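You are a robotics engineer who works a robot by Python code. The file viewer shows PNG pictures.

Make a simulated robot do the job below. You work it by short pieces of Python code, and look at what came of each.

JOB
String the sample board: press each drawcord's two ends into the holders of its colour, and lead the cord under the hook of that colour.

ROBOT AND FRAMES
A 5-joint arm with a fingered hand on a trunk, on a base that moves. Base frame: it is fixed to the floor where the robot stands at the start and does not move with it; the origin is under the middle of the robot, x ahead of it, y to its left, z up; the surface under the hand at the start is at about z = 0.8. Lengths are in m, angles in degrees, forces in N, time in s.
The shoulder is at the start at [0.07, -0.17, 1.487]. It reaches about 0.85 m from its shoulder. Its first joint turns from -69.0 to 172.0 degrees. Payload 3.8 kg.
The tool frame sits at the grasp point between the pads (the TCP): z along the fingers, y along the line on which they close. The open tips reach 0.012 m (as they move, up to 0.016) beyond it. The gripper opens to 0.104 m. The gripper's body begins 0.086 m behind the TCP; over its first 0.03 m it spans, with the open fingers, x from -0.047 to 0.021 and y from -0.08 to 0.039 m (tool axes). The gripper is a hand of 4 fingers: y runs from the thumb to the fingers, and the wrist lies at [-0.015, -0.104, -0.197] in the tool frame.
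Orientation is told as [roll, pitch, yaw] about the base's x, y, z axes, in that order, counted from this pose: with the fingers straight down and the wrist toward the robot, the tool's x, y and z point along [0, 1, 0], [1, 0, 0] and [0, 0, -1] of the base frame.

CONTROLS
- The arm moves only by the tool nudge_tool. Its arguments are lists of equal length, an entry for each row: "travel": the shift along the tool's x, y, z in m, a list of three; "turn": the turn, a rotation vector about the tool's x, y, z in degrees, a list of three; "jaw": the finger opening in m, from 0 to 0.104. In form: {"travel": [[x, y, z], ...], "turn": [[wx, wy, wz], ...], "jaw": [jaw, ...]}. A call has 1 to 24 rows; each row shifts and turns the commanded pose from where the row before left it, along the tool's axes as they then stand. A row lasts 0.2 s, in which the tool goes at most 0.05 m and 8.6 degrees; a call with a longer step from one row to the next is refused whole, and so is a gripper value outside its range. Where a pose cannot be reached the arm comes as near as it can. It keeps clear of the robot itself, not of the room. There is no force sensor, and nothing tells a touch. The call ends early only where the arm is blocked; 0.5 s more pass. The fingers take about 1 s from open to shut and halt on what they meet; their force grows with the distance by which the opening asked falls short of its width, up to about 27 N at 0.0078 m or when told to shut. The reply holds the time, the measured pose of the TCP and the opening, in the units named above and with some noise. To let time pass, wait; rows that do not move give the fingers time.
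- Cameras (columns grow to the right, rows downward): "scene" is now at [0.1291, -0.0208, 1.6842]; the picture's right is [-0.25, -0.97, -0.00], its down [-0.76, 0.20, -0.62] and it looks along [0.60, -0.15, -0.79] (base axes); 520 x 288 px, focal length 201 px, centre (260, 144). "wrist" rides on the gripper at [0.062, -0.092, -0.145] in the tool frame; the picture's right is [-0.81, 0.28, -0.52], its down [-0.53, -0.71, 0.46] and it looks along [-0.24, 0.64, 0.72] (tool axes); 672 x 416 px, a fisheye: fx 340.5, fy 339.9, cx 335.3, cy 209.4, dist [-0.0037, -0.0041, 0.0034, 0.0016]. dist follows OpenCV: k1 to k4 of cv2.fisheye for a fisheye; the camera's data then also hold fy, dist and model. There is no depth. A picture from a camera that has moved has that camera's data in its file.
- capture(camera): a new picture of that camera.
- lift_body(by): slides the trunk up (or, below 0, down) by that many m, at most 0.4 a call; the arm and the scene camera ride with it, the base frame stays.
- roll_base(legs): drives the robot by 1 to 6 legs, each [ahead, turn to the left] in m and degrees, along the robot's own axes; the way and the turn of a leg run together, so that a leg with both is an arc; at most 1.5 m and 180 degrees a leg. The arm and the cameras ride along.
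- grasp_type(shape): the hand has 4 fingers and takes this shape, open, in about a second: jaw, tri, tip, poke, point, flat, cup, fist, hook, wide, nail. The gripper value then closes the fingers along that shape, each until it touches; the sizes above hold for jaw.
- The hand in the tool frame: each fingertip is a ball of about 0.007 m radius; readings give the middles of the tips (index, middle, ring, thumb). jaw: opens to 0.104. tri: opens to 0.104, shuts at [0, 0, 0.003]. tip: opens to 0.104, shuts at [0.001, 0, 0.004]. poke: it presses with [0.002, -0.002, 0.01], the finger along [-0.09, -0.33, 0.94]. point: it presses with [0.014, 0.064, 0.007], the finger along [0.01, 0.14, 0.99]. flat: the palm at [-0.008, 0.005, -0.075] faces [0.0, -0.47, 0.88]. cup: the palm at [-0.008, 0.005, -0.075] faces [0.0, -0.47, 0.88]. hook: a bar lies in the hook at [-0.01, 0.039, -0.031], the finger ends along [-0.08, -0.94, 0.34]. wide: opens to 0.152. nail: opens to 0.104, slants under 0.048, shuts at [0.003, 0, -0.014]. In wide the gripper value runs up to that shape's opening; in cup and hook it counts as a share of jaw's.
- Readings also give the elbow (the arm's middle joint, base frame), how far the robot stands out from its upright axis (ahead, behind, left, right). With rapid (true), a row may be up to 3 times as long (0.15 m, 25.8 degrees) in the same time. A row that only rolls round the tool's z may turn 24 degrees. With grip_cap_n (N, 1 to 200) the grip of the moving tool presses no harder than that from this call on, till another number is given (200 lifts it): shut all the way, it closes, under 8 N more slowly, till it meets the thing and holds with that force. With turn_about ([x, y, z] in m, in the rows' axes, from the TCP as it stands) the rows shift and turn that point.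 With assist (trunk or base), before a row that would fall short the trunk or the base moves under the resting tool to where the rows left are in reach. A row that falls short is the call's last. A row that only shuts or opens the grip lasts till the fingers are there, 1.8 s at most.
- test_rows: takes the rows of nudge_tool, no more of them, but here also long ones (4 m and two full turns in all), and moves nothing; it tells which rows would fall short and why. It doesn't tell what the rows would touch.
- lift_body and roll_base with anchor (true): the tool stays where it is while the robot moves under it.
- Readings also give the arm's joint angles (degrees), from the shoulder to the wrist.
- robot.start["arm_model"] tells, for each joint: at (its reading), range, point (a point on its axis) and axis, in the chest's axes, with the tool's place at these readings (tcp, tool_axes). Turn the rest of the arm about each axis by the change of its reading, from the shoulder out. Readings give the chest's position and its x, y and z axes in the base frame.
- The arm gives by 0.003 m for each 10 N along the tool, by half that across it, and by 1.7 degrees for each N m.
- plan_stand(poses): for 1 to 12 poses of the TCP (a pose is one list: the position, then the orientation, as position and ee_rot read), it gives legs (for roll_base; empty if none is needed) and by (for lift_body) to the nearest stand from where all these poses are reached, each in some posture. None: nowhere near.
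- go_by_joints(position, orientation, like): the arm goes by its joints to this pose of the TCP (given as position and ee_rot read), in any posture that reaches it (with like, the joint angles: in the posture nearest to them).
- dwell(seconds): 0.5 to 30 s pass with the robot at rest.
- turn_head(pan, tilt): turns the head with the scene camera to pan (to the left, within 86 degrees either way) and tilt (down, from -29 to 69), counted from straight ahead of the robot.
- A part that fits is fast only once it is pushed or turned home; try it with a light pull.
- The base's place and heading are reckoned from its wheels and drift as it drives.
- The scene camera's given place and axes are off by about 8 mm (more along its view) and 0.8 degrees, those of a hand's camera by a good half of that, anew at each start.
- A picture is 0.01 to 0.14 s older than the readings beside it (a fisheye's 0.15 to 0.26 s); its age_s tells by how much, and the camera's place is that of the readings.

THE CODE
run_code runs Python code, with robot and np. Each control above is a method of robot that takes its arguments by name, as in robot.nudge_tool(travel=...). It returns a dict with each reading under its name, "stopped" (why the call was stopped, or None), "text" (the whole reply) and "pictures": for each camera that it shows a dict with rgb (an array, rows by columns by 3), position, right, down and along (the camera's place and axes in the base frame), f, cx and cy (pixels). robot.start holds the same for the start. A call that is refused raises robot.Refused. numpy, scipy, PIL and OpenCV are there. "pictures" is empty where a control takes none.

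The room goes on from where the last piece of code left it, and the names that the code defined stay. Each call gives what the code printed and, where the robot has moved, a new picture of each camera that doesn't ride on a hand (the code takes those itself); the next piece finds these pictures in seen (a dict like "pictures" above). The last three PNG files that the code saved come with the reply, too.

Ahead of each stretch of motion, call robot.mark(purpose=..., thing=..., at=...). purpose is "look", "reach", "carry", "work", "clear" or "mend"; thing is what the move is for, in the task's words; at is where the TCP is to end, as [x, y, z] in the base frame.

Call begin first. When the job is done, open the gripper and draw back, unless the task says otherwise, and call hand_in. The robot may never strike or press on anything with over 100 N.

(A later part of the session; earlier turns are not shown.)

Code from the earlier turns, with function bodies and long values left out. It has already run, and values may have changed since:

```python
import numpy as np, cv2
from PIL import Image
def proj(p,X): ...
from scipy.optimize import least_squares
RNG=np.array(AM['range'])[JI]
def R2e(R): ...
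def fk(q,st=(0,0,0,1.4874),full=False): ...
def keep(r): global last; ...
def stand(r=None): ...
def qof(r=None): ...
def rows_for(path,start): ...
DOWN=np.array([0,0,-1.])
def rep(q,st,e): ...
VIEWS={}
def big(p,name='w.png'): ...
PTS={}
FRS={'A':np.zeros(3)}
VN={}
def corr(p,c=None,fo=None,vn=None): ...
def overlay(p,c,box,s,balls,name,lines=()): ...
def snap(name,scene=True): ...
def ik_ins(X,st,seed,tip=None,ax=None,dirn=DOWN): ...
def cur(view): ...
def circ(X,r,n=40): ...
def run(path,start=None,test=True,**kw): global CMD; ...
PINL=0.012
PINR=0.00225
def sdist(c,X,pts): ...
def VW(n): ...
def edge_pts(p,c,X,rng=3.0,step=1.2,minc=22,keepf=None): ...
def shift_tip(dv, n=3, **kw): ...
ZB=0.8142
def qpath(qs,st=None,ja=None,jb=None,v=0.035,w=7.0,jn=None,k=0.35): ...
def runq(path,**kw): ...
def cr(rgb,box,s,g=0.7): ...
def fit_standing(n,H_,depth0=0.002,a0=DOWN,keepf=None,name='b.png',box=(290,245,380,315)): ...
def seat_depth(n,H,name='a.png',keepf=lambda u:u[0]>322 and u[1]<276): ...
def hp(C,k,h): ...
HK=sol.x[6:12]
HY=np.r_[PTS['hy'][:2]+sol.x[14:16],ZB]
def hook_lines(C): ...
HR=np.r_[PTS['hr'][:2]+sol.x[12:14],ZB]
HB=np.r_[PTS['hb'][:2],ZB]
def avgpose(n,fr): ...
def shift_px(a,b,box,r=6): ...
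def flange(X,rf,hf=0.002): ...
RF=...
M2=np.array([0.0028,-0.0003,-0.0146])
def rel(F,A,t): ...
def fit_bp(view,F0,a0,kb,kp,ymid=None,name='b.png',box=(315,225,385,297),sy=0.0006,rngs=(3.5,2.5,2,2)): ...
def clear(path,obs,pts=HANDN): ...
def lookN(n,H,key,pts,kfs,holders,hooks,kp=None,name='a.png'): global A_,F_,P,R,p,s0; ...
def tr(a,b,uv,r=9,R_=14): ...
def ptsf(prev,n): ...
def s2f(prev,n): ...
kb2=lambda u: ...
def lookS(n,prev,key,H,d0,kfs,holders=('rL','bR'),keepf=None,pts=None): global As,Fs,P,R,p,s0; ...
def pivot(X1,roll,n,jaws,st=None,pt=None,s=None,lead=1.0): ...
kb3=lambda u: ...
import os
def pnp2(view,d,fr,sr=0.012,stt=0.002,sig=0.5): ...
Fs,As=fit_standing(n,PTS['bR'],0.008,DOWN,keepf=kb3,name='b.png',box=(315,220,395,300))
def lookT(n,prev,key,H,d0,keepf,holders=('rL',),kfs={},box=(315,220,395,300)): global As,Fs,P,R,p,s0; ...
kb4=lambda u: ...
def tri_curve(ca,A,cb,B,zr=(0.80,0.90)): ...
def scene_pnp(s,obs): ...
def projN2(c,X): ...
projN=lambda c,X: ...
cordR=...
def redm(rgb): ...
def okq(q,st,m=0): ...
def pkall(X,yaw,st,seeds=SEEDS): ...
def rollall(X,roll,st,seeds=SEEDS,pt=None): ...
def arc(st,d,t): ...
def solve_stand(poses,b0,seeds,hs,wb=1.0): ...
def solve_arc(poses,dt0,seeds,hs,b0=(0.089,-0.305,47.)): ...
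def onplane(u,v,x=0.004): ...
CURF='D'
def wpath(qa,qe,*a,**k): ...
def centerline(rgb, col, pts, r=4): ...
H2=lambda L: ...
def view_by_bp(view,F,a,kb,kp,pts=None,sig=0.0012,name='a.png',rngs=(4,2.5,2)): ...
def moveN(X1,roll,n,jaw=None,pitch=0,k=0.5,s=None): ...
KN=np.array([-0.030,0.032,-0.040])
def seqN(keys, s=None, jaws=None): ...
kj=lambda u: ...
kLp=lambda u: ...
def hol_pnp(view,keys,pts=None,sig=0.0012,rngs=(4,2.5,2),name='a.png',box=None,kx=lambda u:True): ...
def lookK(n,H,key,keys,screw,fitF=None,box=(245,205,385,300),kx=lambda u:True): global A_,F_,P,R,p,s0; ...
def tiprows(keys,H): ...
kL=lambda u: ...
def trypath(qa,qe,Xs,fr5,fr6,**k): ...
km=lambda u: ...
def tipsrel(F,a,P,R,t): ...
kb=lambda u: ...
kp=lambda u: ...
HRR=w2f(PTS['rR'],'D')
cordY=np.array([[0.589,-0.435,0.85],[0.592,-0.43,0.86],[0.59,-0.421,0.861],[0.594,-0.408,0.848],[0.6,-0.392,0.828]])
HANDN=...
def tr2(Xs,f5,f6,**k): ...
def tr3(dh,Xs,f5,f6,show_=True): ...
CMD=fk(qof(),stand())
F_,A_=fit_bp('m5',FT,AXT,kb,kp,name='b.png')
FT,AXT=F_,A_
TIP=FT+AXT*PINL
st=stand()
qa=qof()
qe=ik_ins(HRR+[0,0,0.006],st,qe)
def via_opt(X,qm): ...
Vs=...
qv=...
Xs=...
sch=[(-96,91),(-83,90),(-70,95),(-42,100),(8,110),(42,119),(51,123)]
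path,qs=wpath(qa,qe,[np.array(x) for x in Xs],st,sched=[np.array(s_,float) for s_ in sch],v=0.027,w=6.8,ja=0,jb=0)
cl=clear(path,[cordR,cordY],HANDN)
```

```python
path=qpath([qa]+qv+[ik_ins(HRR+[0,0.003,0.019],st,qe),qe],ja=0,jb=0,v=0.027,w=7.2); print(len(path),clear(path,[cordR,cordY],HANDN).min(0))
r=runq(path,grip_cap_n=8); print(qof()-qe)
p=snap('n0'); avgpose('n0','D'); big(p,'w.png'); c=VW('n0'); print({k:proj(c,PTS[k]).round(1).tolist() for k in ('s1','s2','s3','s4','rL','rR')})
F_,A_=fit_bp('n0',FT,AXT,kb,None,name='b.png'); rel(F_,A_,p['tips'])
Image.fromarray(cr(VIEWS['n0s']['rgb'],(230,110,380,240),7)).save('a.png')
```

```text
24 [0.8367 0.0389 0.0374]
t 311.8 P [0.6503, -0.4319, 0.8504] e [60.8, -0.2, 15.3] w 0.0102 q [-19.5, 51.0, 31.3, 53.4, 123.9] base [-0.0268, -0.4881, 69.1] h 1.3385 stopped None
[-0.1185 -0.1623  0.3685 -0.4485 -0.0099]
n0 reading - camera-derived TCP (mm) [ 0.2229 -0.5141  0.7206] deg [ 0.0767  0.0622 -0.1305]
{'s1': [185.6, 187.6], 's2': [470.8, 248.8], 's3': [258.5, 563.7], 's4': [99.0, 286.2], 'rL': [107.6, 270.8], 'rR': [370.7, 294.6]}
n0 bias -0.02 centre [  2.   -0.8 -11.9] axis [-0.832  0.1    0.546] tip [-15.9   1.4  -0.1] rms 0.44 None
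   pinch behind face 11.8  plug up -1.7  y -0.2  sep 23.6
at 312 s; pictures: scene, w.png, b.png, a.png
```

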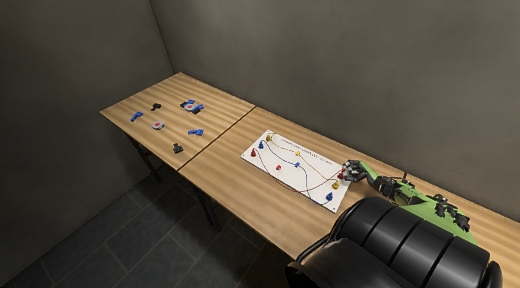

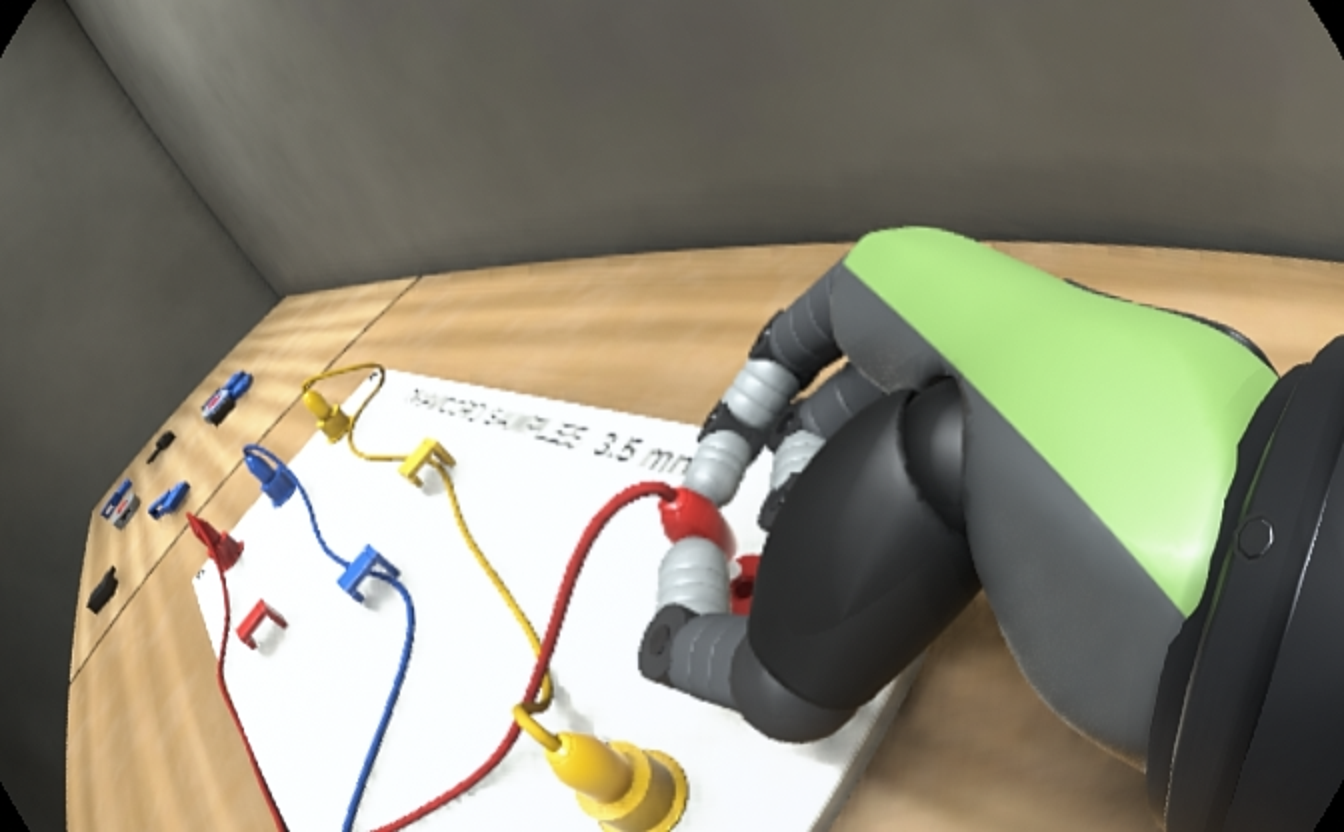

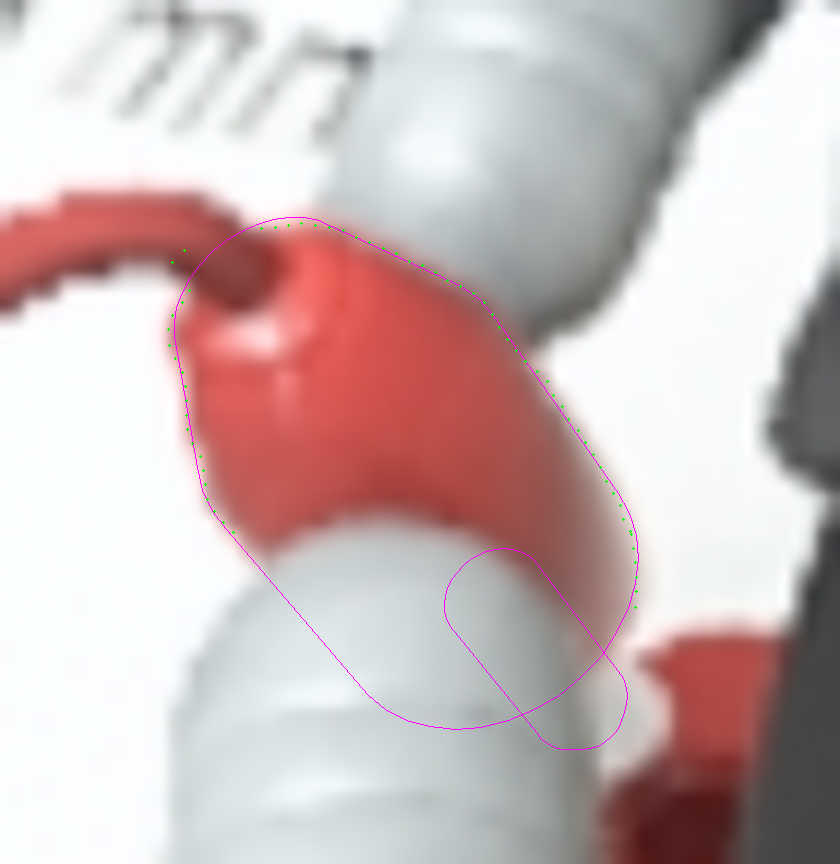

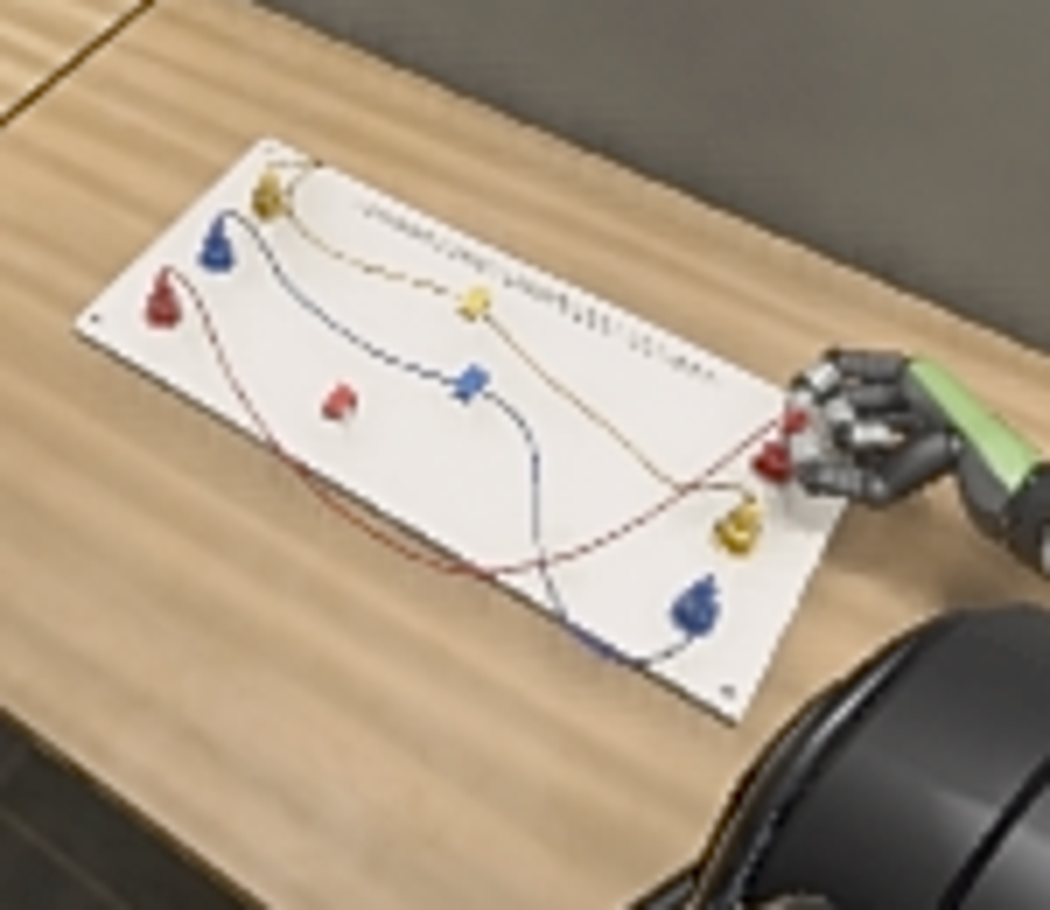

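```python
kb=lambda u:not(u[1]>264 and 336<u[0]<363) and not(u[0]<337 and u[1]<248) and not (u[1]>262 and u[0]>360)
kp=lambda u:u[1]>280 and u[0]>365.5 and u[0]+u[1]>648
def regR(n):
    avgpose(n,CURF); p=VIEWS[n]; base=VN[n].copy(); x=base.copy(); yR=PTS['yR']; cyY=np.array(circ(yR,0.011,60)+circ(np.r_[yR[:2],ZB+0.002],0.011,60))
    for rg in (4,3,2,2):
        c=corr(p,None,FRS[CURF],x); u0,v0=proj(c,PTS['rR']); uy,vy=proj(c,yR)
        sh=[(flange(yR,RF),lambda u:u[0]>uy+8 and u[1]<vy+12,0.8),(np.array(circ(PTS['rR'],0.011,60)),lambda u:u[1]<v0-8 and 370<u[0]<379,0.6)]+[(np.array([hp(C,(a,b,'top'),HK) for a in(-1,1) for b in(-1,1)]),None,2.0) for C in (HY,HB,HR)]
        obs=[(X,edge_pts(p,c,X,rg,minc=16,keepf=lambda u:3<u[0]<668 and 3<u[1]<412 and (k is None or k(u))).reshape(-1,2),w) for X,k,w in sh]; obs=[o for o in obs if len(o[1])>3]
        f=lambda x:np.concatenate([sdist(corr(p,None,FRS[CURF],x),X,e)/w for X,e,w in obs]+[(x-base)[:3]/0.003,(x-base)[3:]/0.0012])
        x=least_squares(f,x,x_scale=1e-3,loss='soft_l1',f_scale=0.7).x
    VN[n]=x; c=VW(n); print(n,[(len(e),np.std(sdist(c,X,e)).round(2).item()) for X,e,w in obs],'moved',((x-base)[3:]*1e3).round(1),np.degrees(x[:3]).round(2))
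    overlay(p,c,(90,200,400,415),4,[],'w.png',sum([hook_lines(C) for C in (HY,HB,HR)],[])+[(circ(PTS[k],0.011),(0,255,0)) for k in ('rL','bL','yL','yR','rR')]+[(circ(np.r_[yR[:2],ZB],RF),(0,255,0))])
regR('n0'); s0=cur('n0'); P,R=s0
F_,A_=fit_bp('n0',FT,AXT,kb,kp,name='a.png'); rel(F_,A_,p['tips'])
print('cmd',((CMD[0]+CMD[1]@TIP-HRR)*1e3).round(1),'nominal',((P+R@TIP-HRR)*1e3).round(1),'tip',((P+R@(F_+A_*PINL)-HRR)*1e3).round(1),'centre',((P+R@(F_-A_*0.0095)-HRR)*1e3).round(1),'axis',(R@A_).round(3))
def ovl(n,H,key,F,A,box=(345,255,400,315),s=15,name='b.png'):
    P,R=cur(n); T=P+R@(F+A*PINL); c=VW(n); W=lambda X:X-H+PTS[key]
    overlay(VIEWS[n],c,box,s,[],name,[(circ(PTS[key],0.011),(0,255,0)),(circ(PTS[key],0.004),(0,255,255)),(circ(W(np.r_[T[:2],H[2]]),PINR),(255,0,255)),([W(T),W(np.r_[T[:2],H[2]])],(255,255,0))])
ovl('n0',HRR,'rR',F_,A_)
```

```text
n0 [(38, 0.29), (7, 0.11), (47, 0.31), (52, 0.2), (40, 0.75)] moved [-0.7 -0.4  0.5] [ 0.06  0.12 -0.14]
n0 bias 0.02 centre [  1.3  -0.7 -11.8] axis [-0.875  0.065  0.479] tip [-17.5   0.7  -1.5] rms 0.33 0.23
   pinch behind face 12.3  plug up -1.6  y -0.1  sep 23.6
cmd [-0.  0.  6.] nominal [-1.  -0.6  6.4] tip [ 0.7 -0.3  6.3] centre [-0.7 -0.5 27.8] axis [ 0.068  0.01  -0.998]
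at 312 s; pictures: w.png, a.png, b.png
```

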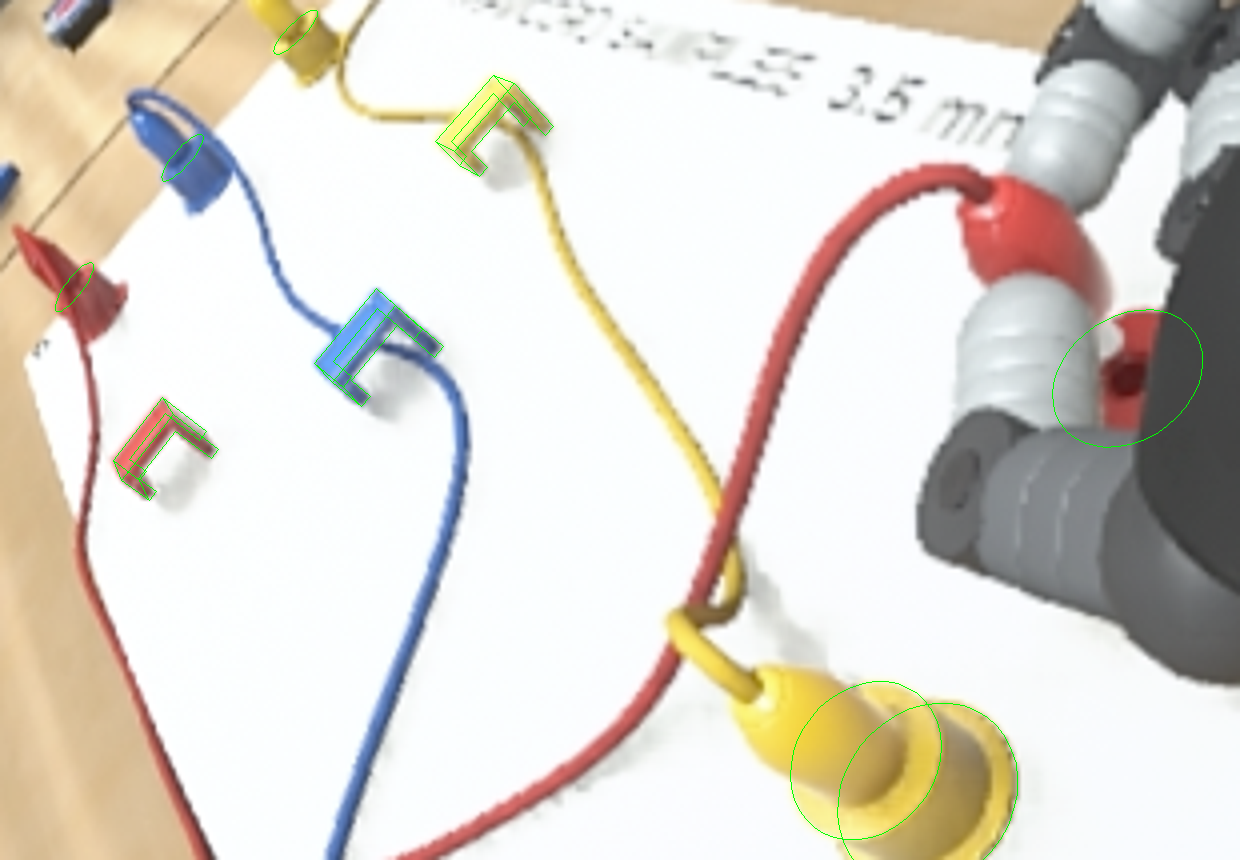

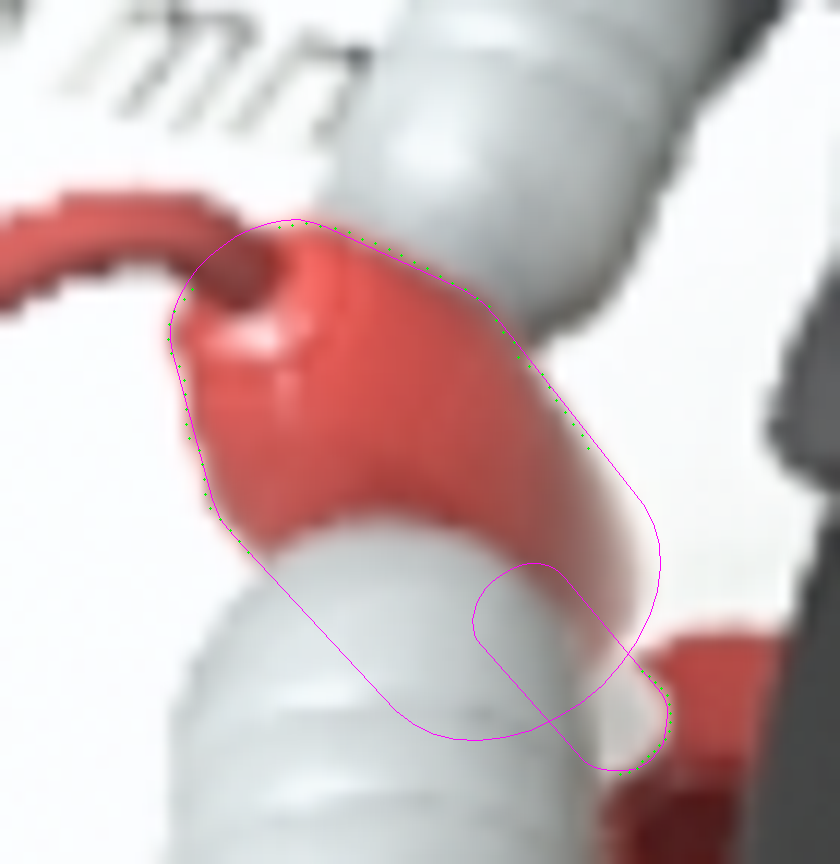

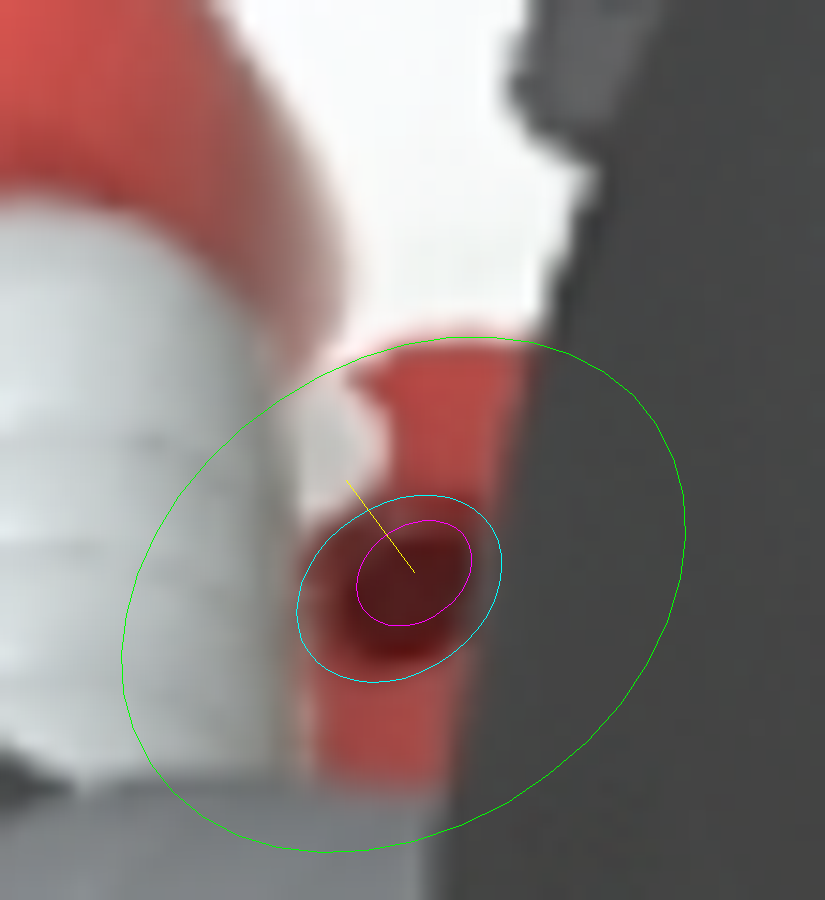

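```python
robot.mark(purpose='work',thing='red drawcord, right end: press into its holder',at=[round(float(x),3) for x in CMD[0]+[0,0,-0.018]])
r=shift_tip(np.array([[0.0001,0.0002,-0.0028],[0.0002,0.0003,-0.0058],[0.0003,0.0003,-0.0083],[0.0003,0.0003,-0.0105]]))
kb2=lambda u:not(u[1]>262 and 334<u[0]<363) and not(u[0]<337 and u[1]<247) and not (u[1]>274)
def lookQ(n,d0,keepf=None,box=(315,220,395,300)):
    global p,s0,P,R,Fs,As
    p=snap(n); regR(n); s0=cur(n); P,R=s0
    Fs,As=fit_standing(n,PTS['rR'],d0,DOWN,keepf=keepf or kb2,name='b.png',box=box)
    t=p['tips']; m=P+R@(t[0]+t[3])/2; print('  pinch-hole',((m-HRR)*1e3).round(1),'cmd tip',((CMD[0]+CMD[1]@TIP-HRR)*1e3).round(1),'nominal',((P+R@TIP-HRR)*1e3).round(1),(t[[0,3]]*1e3).round(1).tolist(),last['chest axes'][2],'knuckle',(P+R@KN)[2].round(4)); os.remove('w.png')
lookQ('n1',0.003); F_,A_=fit_bp('n1',FT,AXT,kb,None,name='a.png'); rel(F_,A_,p['tips'])
```

```text
t 313.1 P [0.6521, -0.431, 0.8393] e [60.7, -0.4, 12.9] w 0.0101 q [-17.5, 49.5, 29.1, 52.6, 123.0] base [-0.0268, -0.4881, 69.1] h 1.3385 stopped None
n1 reading - camera-derived TCP (mm) [-0.044   1.058  -1.6633] deg [ 0.0647 -0.1088 -0.1319]
n1 [(39, 0.49), (8, 0.15), (47, 0.38), (53, 0.21), (35, 0.37)] moved [-0.6 -0.6 -0.3] [ 0.05  0.02 -0.07]
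offset,depth mm [-0.2  0.   3.6] axis [-0.042 -0.002 -0.999] lean 2.4 rms 0.4
  pinch-hole [ 0.6 -2.2 19.9] cmd tip [ 0.3  0.3 -4.5] nominal [ 0.5 -0.7 -4.5] [[3.4, 11.0, -13.9], [2.8, -13.4, -15.4]] [0.0001, -0.0002, 1.0] knuckle 0.8337
n1 bias 0.01 centre [  3.1  -1.2 -12.6] axis [-0.842  0.01   0.539] tip [-15.  -1.  -1.] rms 0.26 None
   pinch behind face 10.6  plug up -1.7  y -0.0  sep 24.4
at 313 s; pictures: scene, b.png, a.png
```

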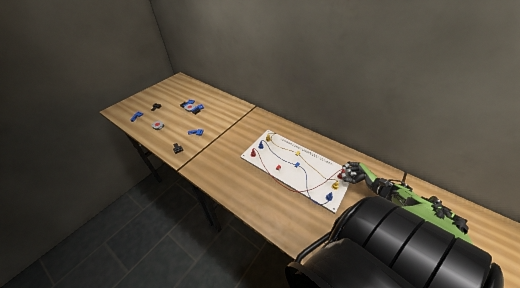

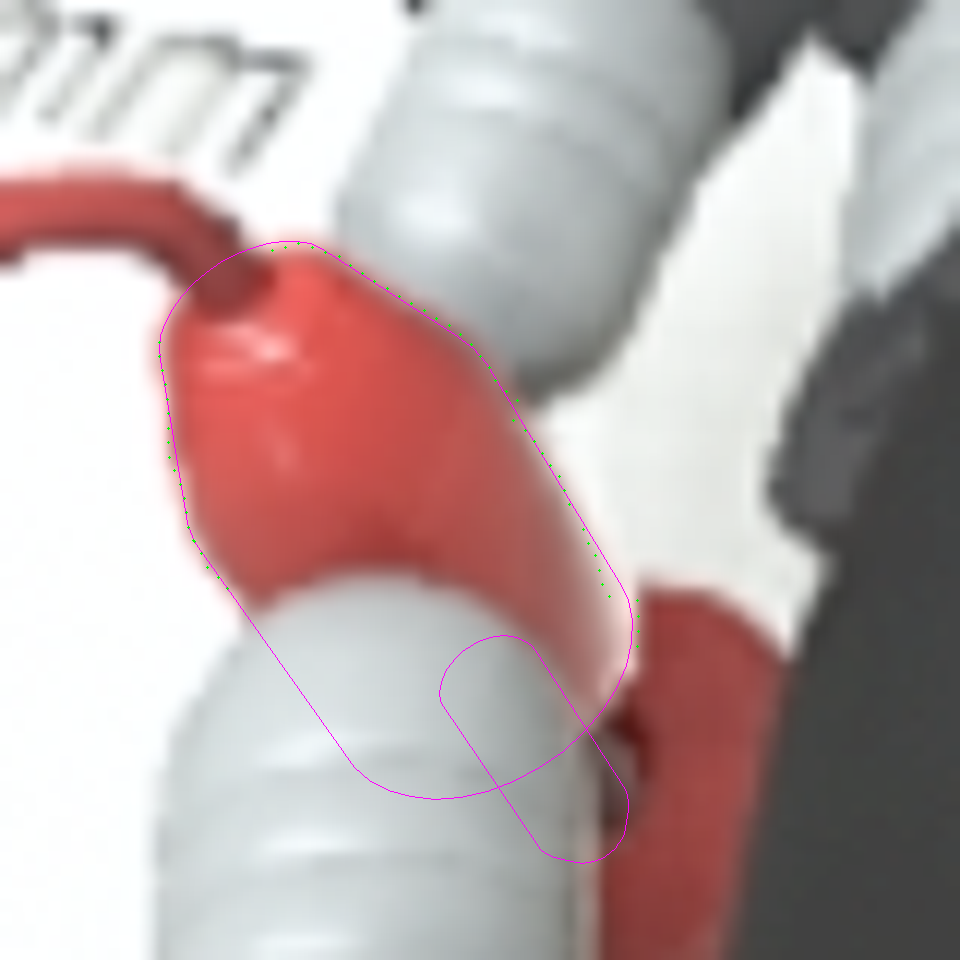

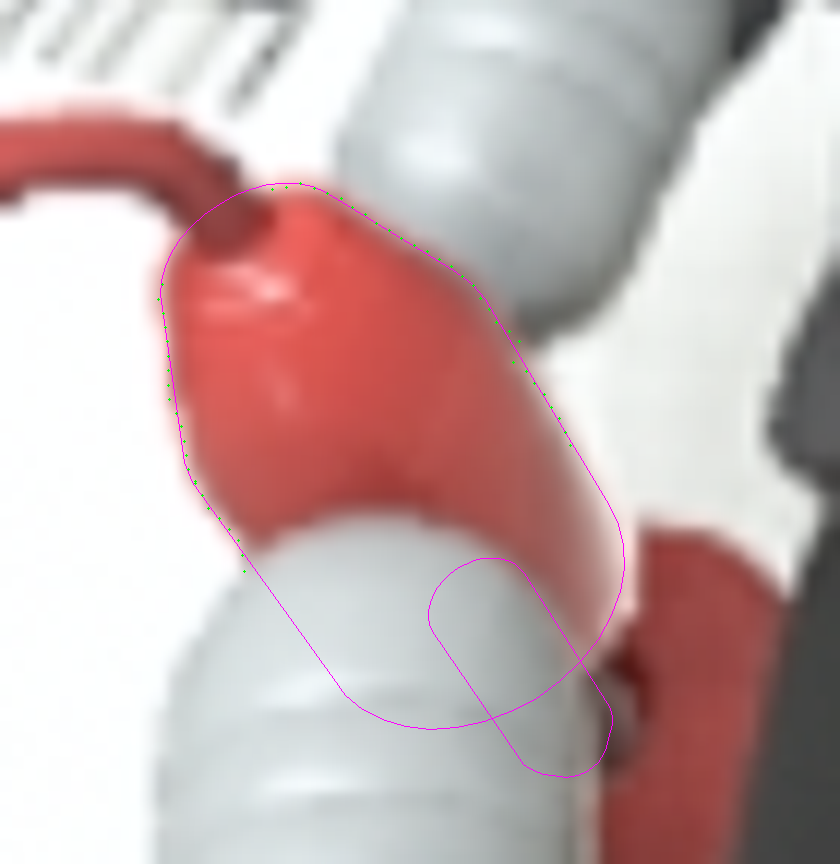

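```python
Xc=CMD[0]+CMD[1]@M2; e=R2e(CMD[1]); print(e,(Xc-HRR)*1e3)
r=run(seqN([(Xc+[-0.0004,0.0001,-0.0045],57.5,e[1],3)]),start=CMD,test=False)
lookQ('n2',0.0065)
```

```text
[60.8962 -0.4012 13.0057] [ 1.2691 -1.2116 19.5966]
q[-20  50  33  48 122] e[57  0 14] elbow[ 0.38 -0.62  1.12] wrist z 0.93  rows 3
t 314.2 P [0.6513, -0.4314, 0.8351] e [57.5, -0.5, 13.6] w 0.0101 q [-19.7, 50.3, 32.8, 48.5, 121.7] base [-0.0268, -0.4881, 69.1] h 1.3375 stopped None
n2 reading - camera-derived TCP (mm) [-0.1303  0.6188  0.0568] deg [0.0754 0.0537 0.0156]
n2 [(39, 0.42), (10, 0.12), (48, 0.44), (54, 0.23), (41, 0.26)] moved [-0.  -0.6  0.4] [ 0.31  0.14 -0.16]
offset,depth mm [ 0.  -0.2  6.7] axis [-0.06  -0.092 -0.994] lean 6.3 rms 0.34
  pinch-hole [ 0.6 -1.2 16.9] cmd tip [ 0.2 -1.  -9.1] nominal [ 0.8 -1.4 -8.3] [[3.4, 11.0, -13.9], [4.5, -13.1, -15.3]] [-0.0004, 0.0, 1.0] knuckle 0.8321
at 314 s; pictures: scene, b.png
```

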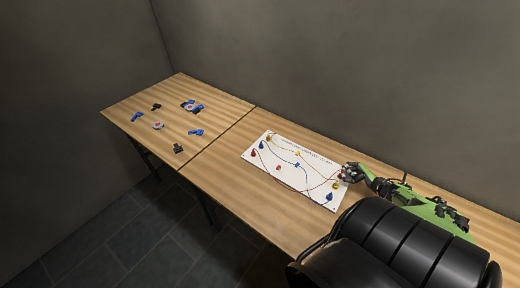

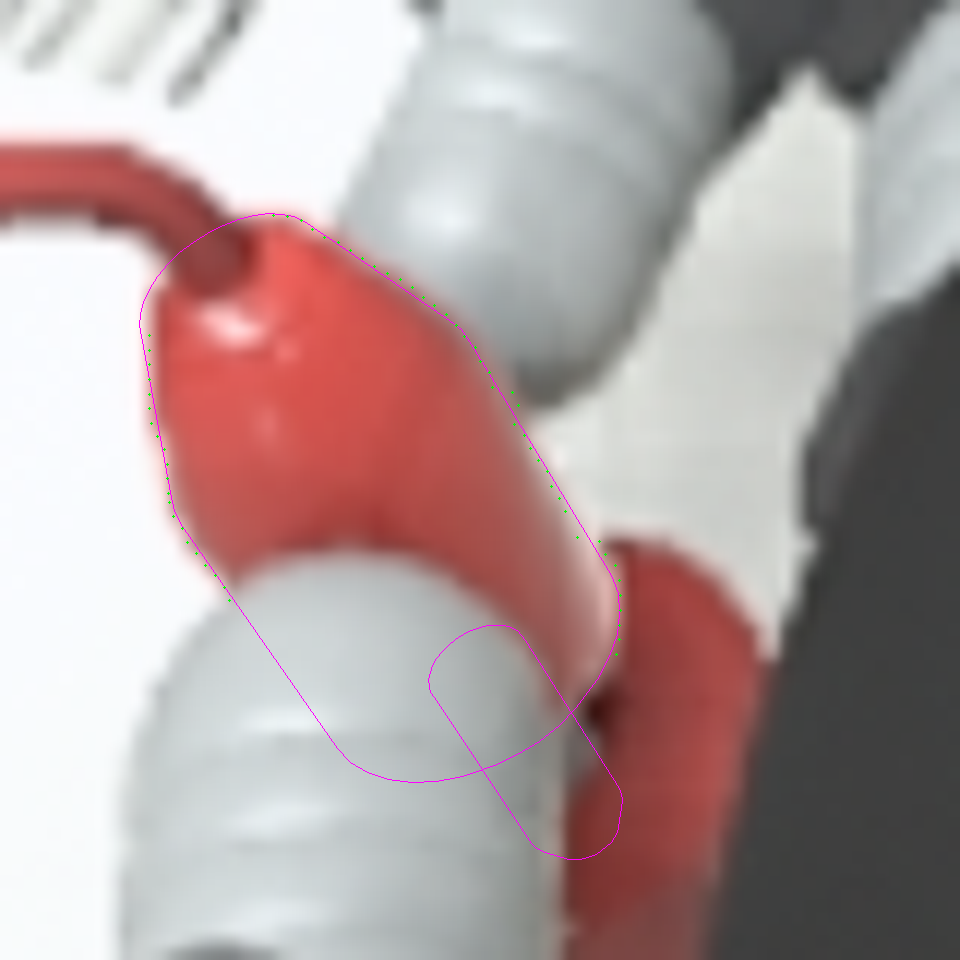

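```python
Xc=CMD[0]+CMD[1]@M2; e=R2e(CMD[1])
r=run(seqN([(Xc+[-0.0006,-0.0009,-0.0008],57.3,e[1],1),(Xc+[-0.0016,-0.0019,-0.009],56,e[1],3),(Xc+[-0.0016,-0.0019,-0.009],56,e[1],1)]),start=CMD,test=False,grip_cap_n=15)
kb2=lambda u:not(u[1]>260 and 332<u[0]<362) and not(u[0]<336 and u[1]<245) and not (u[1]>272)
lookQ('n3',0.0105); seat_depth('n3',PTS['rR'],keepf=kb2)
```

```text
q[-20  50  34  46 121] e[56  0 13] elbow[ 0.38 -0.62  1.12] wrist z 0.92  rows 5
t 315.4 P [0.6514, -0.431, 0.8287] e [55.8, -0.5, 13.1] w 0.0102 q [-20.3, 50.1, 34.1, 46.1, 120.8] base [-0.0268, -0.4881, 69.1] h 1.3375 stopped None
n3 reading - camera-derived TCP (mm) [-0.1152  1.4839  0.3145] deg [-0.0035  0.0316 -0.0497]
n3 [(40, 0.54), (6, 0.14), (49, 0.5), (55, 0.23), (42, 0.28)] moved [0.1 0.  1.5] [ 0.22  0.04 -0.06]
offset,depth mm [ 0.2 -0.5 10.6] axis [-0.007 -0.057 -0.998] lean 3.3 rms 0.42
  pinch-hole [ 0.8 -1.  10.6] cmd tip [ -1.2  -3.5 -18.1] nominal [  0.5  -1.9 -14.3] [[2.8, 12.3, -14.0], [4.5, -13.1, -15.3]] [-0.0004, 0.0002, 1.0] knuckle 0.8273
n3 gap mm 1.87 axis [ 0.007 -0.017 -1.   ] rms 0.38
at 315 s; pictures: scene, b.png, a.png
```

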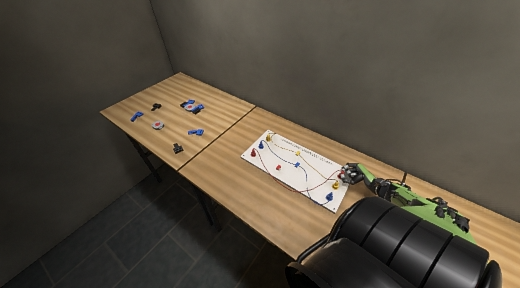

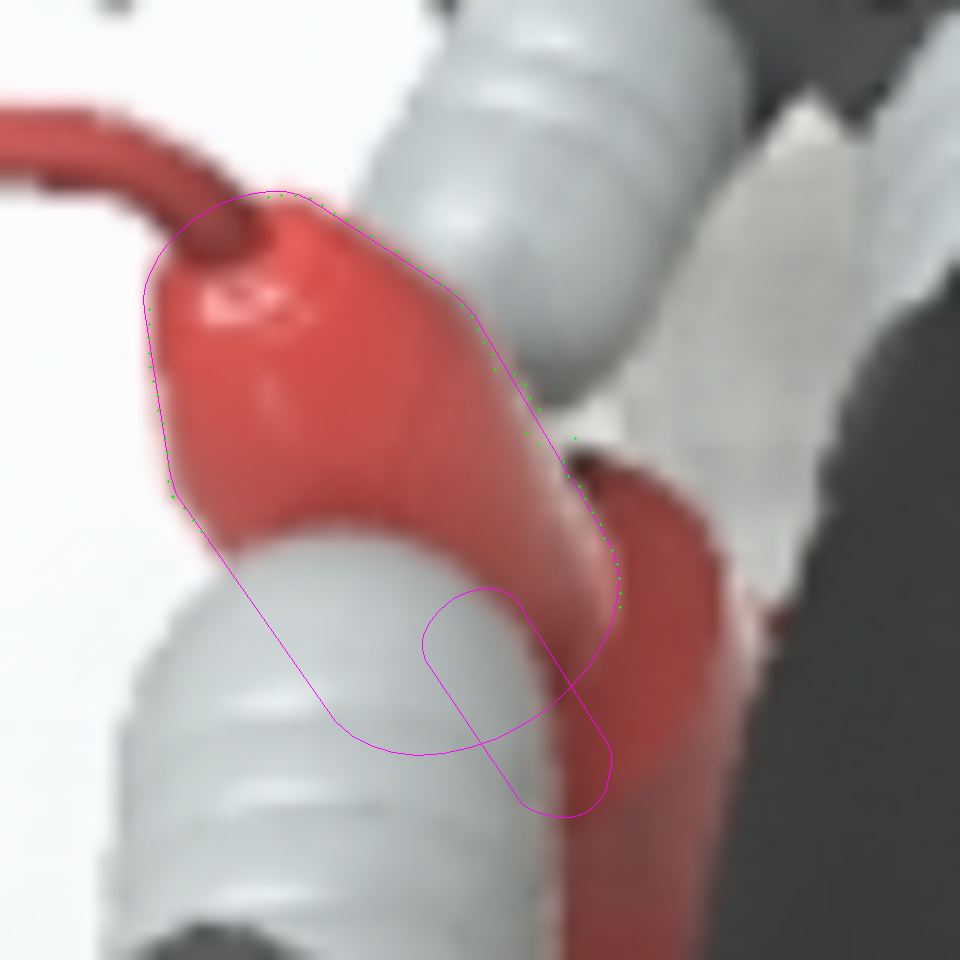

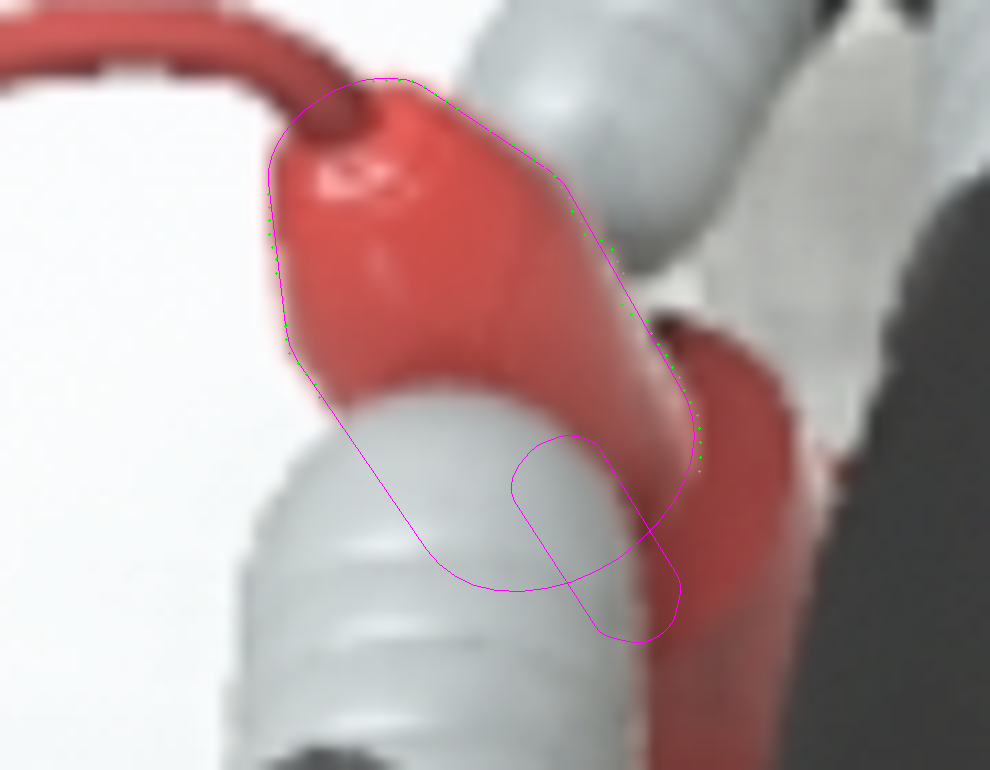

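```python
Xc=CMD[0]+CMD[1]@M2; e=R2e(CMD[1])
r=run(seqN([(Xc+[-0.0007,-0.0008,-0.004],55.3,e[1],2),(Xc+[-0.0007,-0.0008,-0.004],55.3,e[1],1)]),start=CMD,test=False,grip_cap_n=18)
lookQ('n4',0.0115); seat_depth('n4',PTS['rR'],keepf=kb2); print('holder',shift_px('n3','n4',(367,255,378,285)),'plug',shift_px('n3','n4',(328,236,356,260)))
```

```text
q[-20  49  34  46 120] e[55  0 13] elbow[ 0.38 -0.62  1.12] wrist z 0.92  rows 3
t 316.4 P [0.6501, -0.4335, 0.8257] e [55.2, -0.5, 12.6] w 0.0101 q [-20.4, 49.9, 34.5, 45.1, 120.6] base [-0.0268, -0.4881, 69.1] h 1.3383 stopped None
n4 reading - camera-derived TCP (mm) [-0.4658 -0.2954 -0.0899] deg [ 0.0507  0.0969 -0.2862]
n4 [(37, 0.37), (49, 0.4), (55, 0.21), (41, 0.27)] moved [-0.   0.   0.9] [ 0.08  0.07 -0.32]
offset,depth mm [ 0.  -0.3 12.7] axis [ 0.013 -0.069 -0.998] lean 4.0 rms 0.28
  pinch-hole [-0.1 -1.9  7.3] cmd tip [ -1.9  -4.6 -22.1] nominal [ -0.6  -3.6 -18.1] [[5.5, 11.6, -13.6], [3.3, -11.6, -15.7]] [-0.0015, 0.0001, 1.0] knuckle 0.824
n4 gap mm -0.46 axis [ 0.027 -0.036 -0.999] rms 0.29
holder (array([-3.625, -6.   ]), 0.966) plug (array([-2.5  , -3.875]), 0.913)
at 316 s; pictures: scene, b.png, a.png
```

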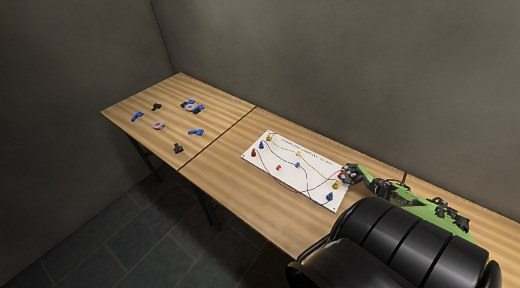

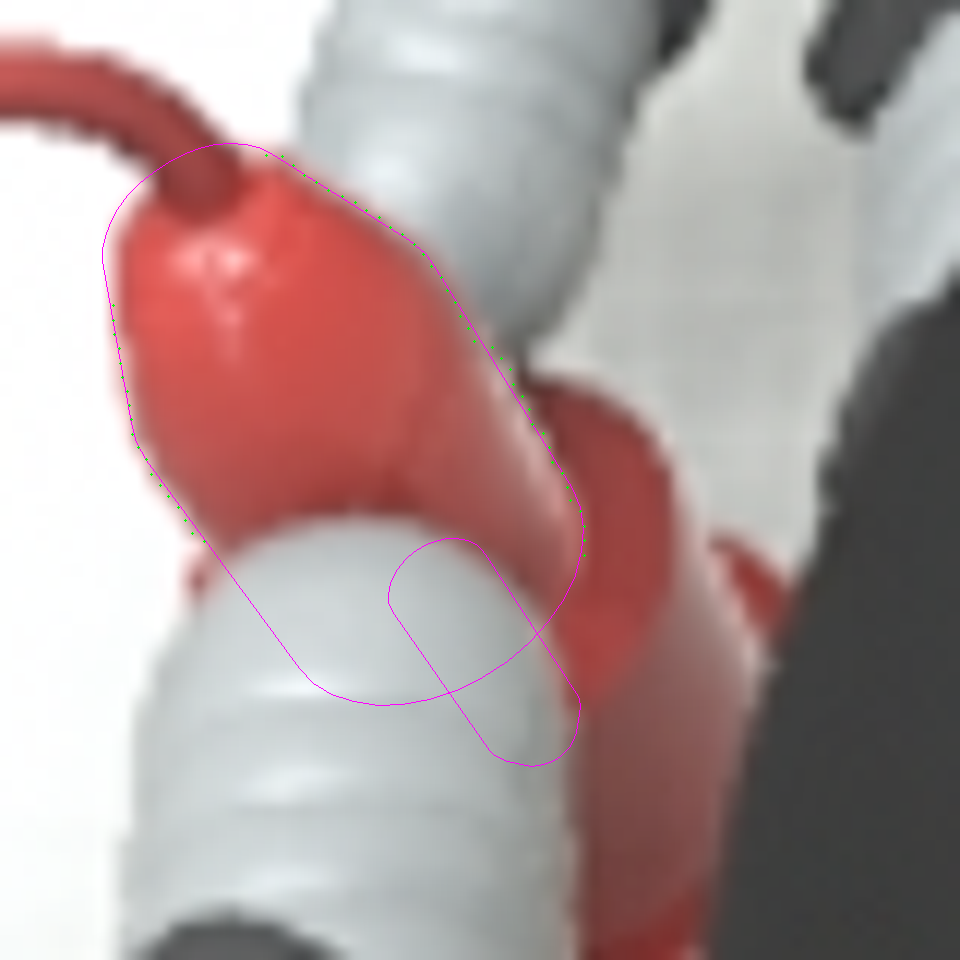

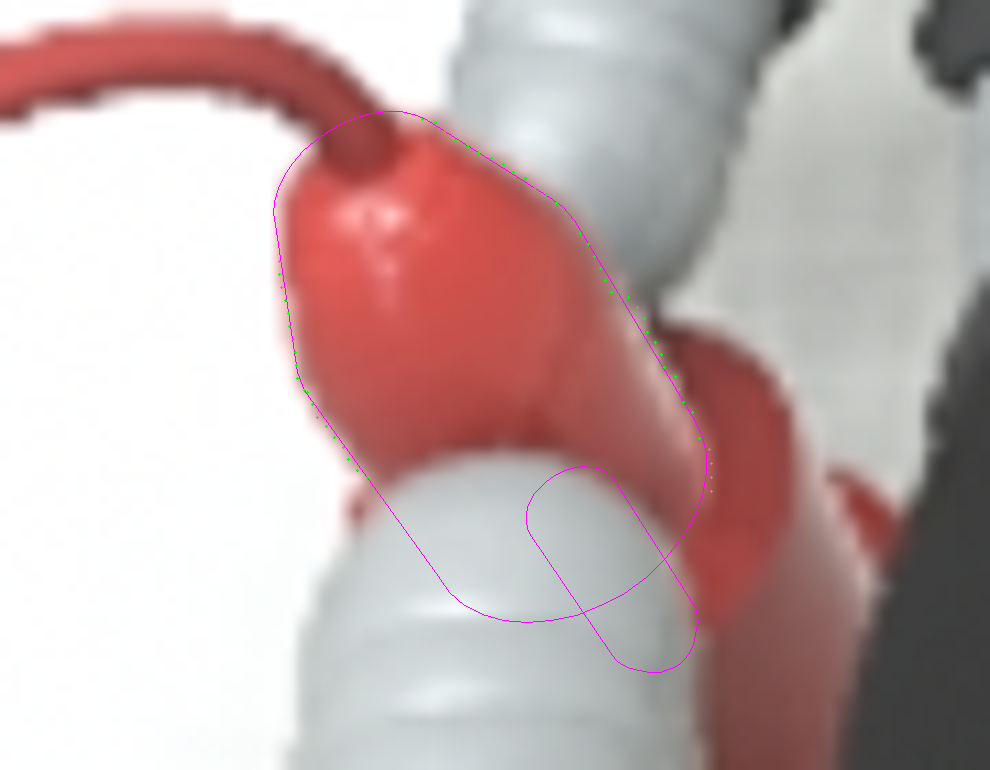

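```python
Xc=CMD[0]+CMD[1]@M2; e=R2e(CMD[1])
r=run(seqN([(Xc+[0.001,0.0008,0.0078],55.3,e[1],3),(Xc+[0.001,0.0008,0.0078],55.3,e[1],1)]),start=CMD,test=False,grip_cap_n=10)
kb2=lambda u:not(u[1]>260 and 330<u[0]<362) and not(u[0]<334 and u[1]<243) and not (u[1]>272)
def regR(n):
    avgpose(n,CURF); p=VIEWS[n]; base=VN[n].copy(); x=base.copy(); yR=PTS['yR']
    for rg in (4,3,2,2):
        c=corr(p,None,FRS[CURF],x); u0,v0=proj(c,PTS['rR']); uy,vy=proj(c,yR)
        sh=[(flange(yR,RF),lambda u:u[0]>uy+8 and u[1]<vy+12,0.8),(np.array(circ(PTS['rR'],0.011,60)),lambda u:u[1]<v0-5 and u0+10<u[0]<379,0.6)]+[(np.array([hp(C,(a,b,'top'),HK) for a in(-1,1) for b in(-1,1)]),None,2.0) for C in (HY,HB,HR)]
        obs=[(X,edge_pts(p,c,X,rg,minc=16,keepf=lambda u:3<u[0]<668 and 3<u[1]<412 and (k is None or k(u))).reshape(-1,2),w) for X,k,w in sh]; obs=[o for o in obs if len(o[1])>3]
        f=lambda x:np.concatenate([sdist(corr(p,None,FRS[CURF],x),X,e)/w for X,e,w in obs]+[(x-base)[:3]/0.003,(x-base)[3:]/0.0012])
        x=least_squares(f,x,x_scale=1e-3,loss='soft_l1',f_scale=0.7).x
    VN[n]=x; c=VW(n); print(n,[(len(e),np.std(sdist(c,X,e)).round(2).item()) for X,e,w in obs],'moved',((x-base)[3:]*1e3).round(1),np.degrees(x[:3]).round(2)); big(p,'w.png')
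lookQ('n5',0.012); seat_depth('n5',PTS['rR'],keepf=kb2); regR('n4'); seat_depth('n4',PTS['rR'],keepf=kb2,name=None); big(p,'w.png')
print('holder',shift_px('n4','n5',(364,250,375,280)),'plug',shift_px('n4','n5',(326,233,352,256)))
```

```text
q[-21  50  35  46 121] e[55  0 13] elbow[ 0.38 -0.62  1.13] wrist z 0.93  rows 4
t 317.5 P [0.6509, -0.4329, 0.8274] e [55.2, -0.3, 13.3] w 0.0095 q [-20.9, 50.3, 35.1, 45.3, 120.7] base [-0.0268, -0.4881, 69.1] h 1.3378 stopped None
n5 reading - camera-derived TCP (mm) [ 0.0568 -0.9947 -1.2347] deg [-0.0808  0.0475 -0.0627]
n5 [(40, 0.5), (15, 0.17), (49, 0.45), (55, 0.23), (40, 0.35)] moved [ 0.   0.4 -0.3] [-0.11 -0.   -0.08]
offset,depth mm [ 0.3 -0.6 11. ] axis [ 0.039  0.005 -0.999] lean 2.3 rms 0.27
  pinch-hole [ 0.6 -1.5  8. ] cmd tip [ -0.9  -3.8 -14.3] nominal [  0.3  -2.8 -15.9] [[2.8, 12.4, -13.3], [2.9, -13.0, -14.8]] [0.0005, 0.0002, 1.0] knuckle 0.8262
n5 gap mm 0.47 axis [ 0.018 -0.006 -1.   ] rms 0.3
n4 [(37, 0.36), (15, 0.13), (49, 0.4), (55, 0.2), (38, 0.3)] moved [-0.6 -0.1 -1. ] [-0.01  0.12 -0.3 ]
n4 gap mm -0.37 axis [ 0.021 -0.046 -0.999] rms 0.29
holder (array([2.125, 4.125]), 0.975) plug (array([2.75, 3.5 ]), 0.939)
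at 318 s; pictures: scene, b.png, a.png, w.png
```

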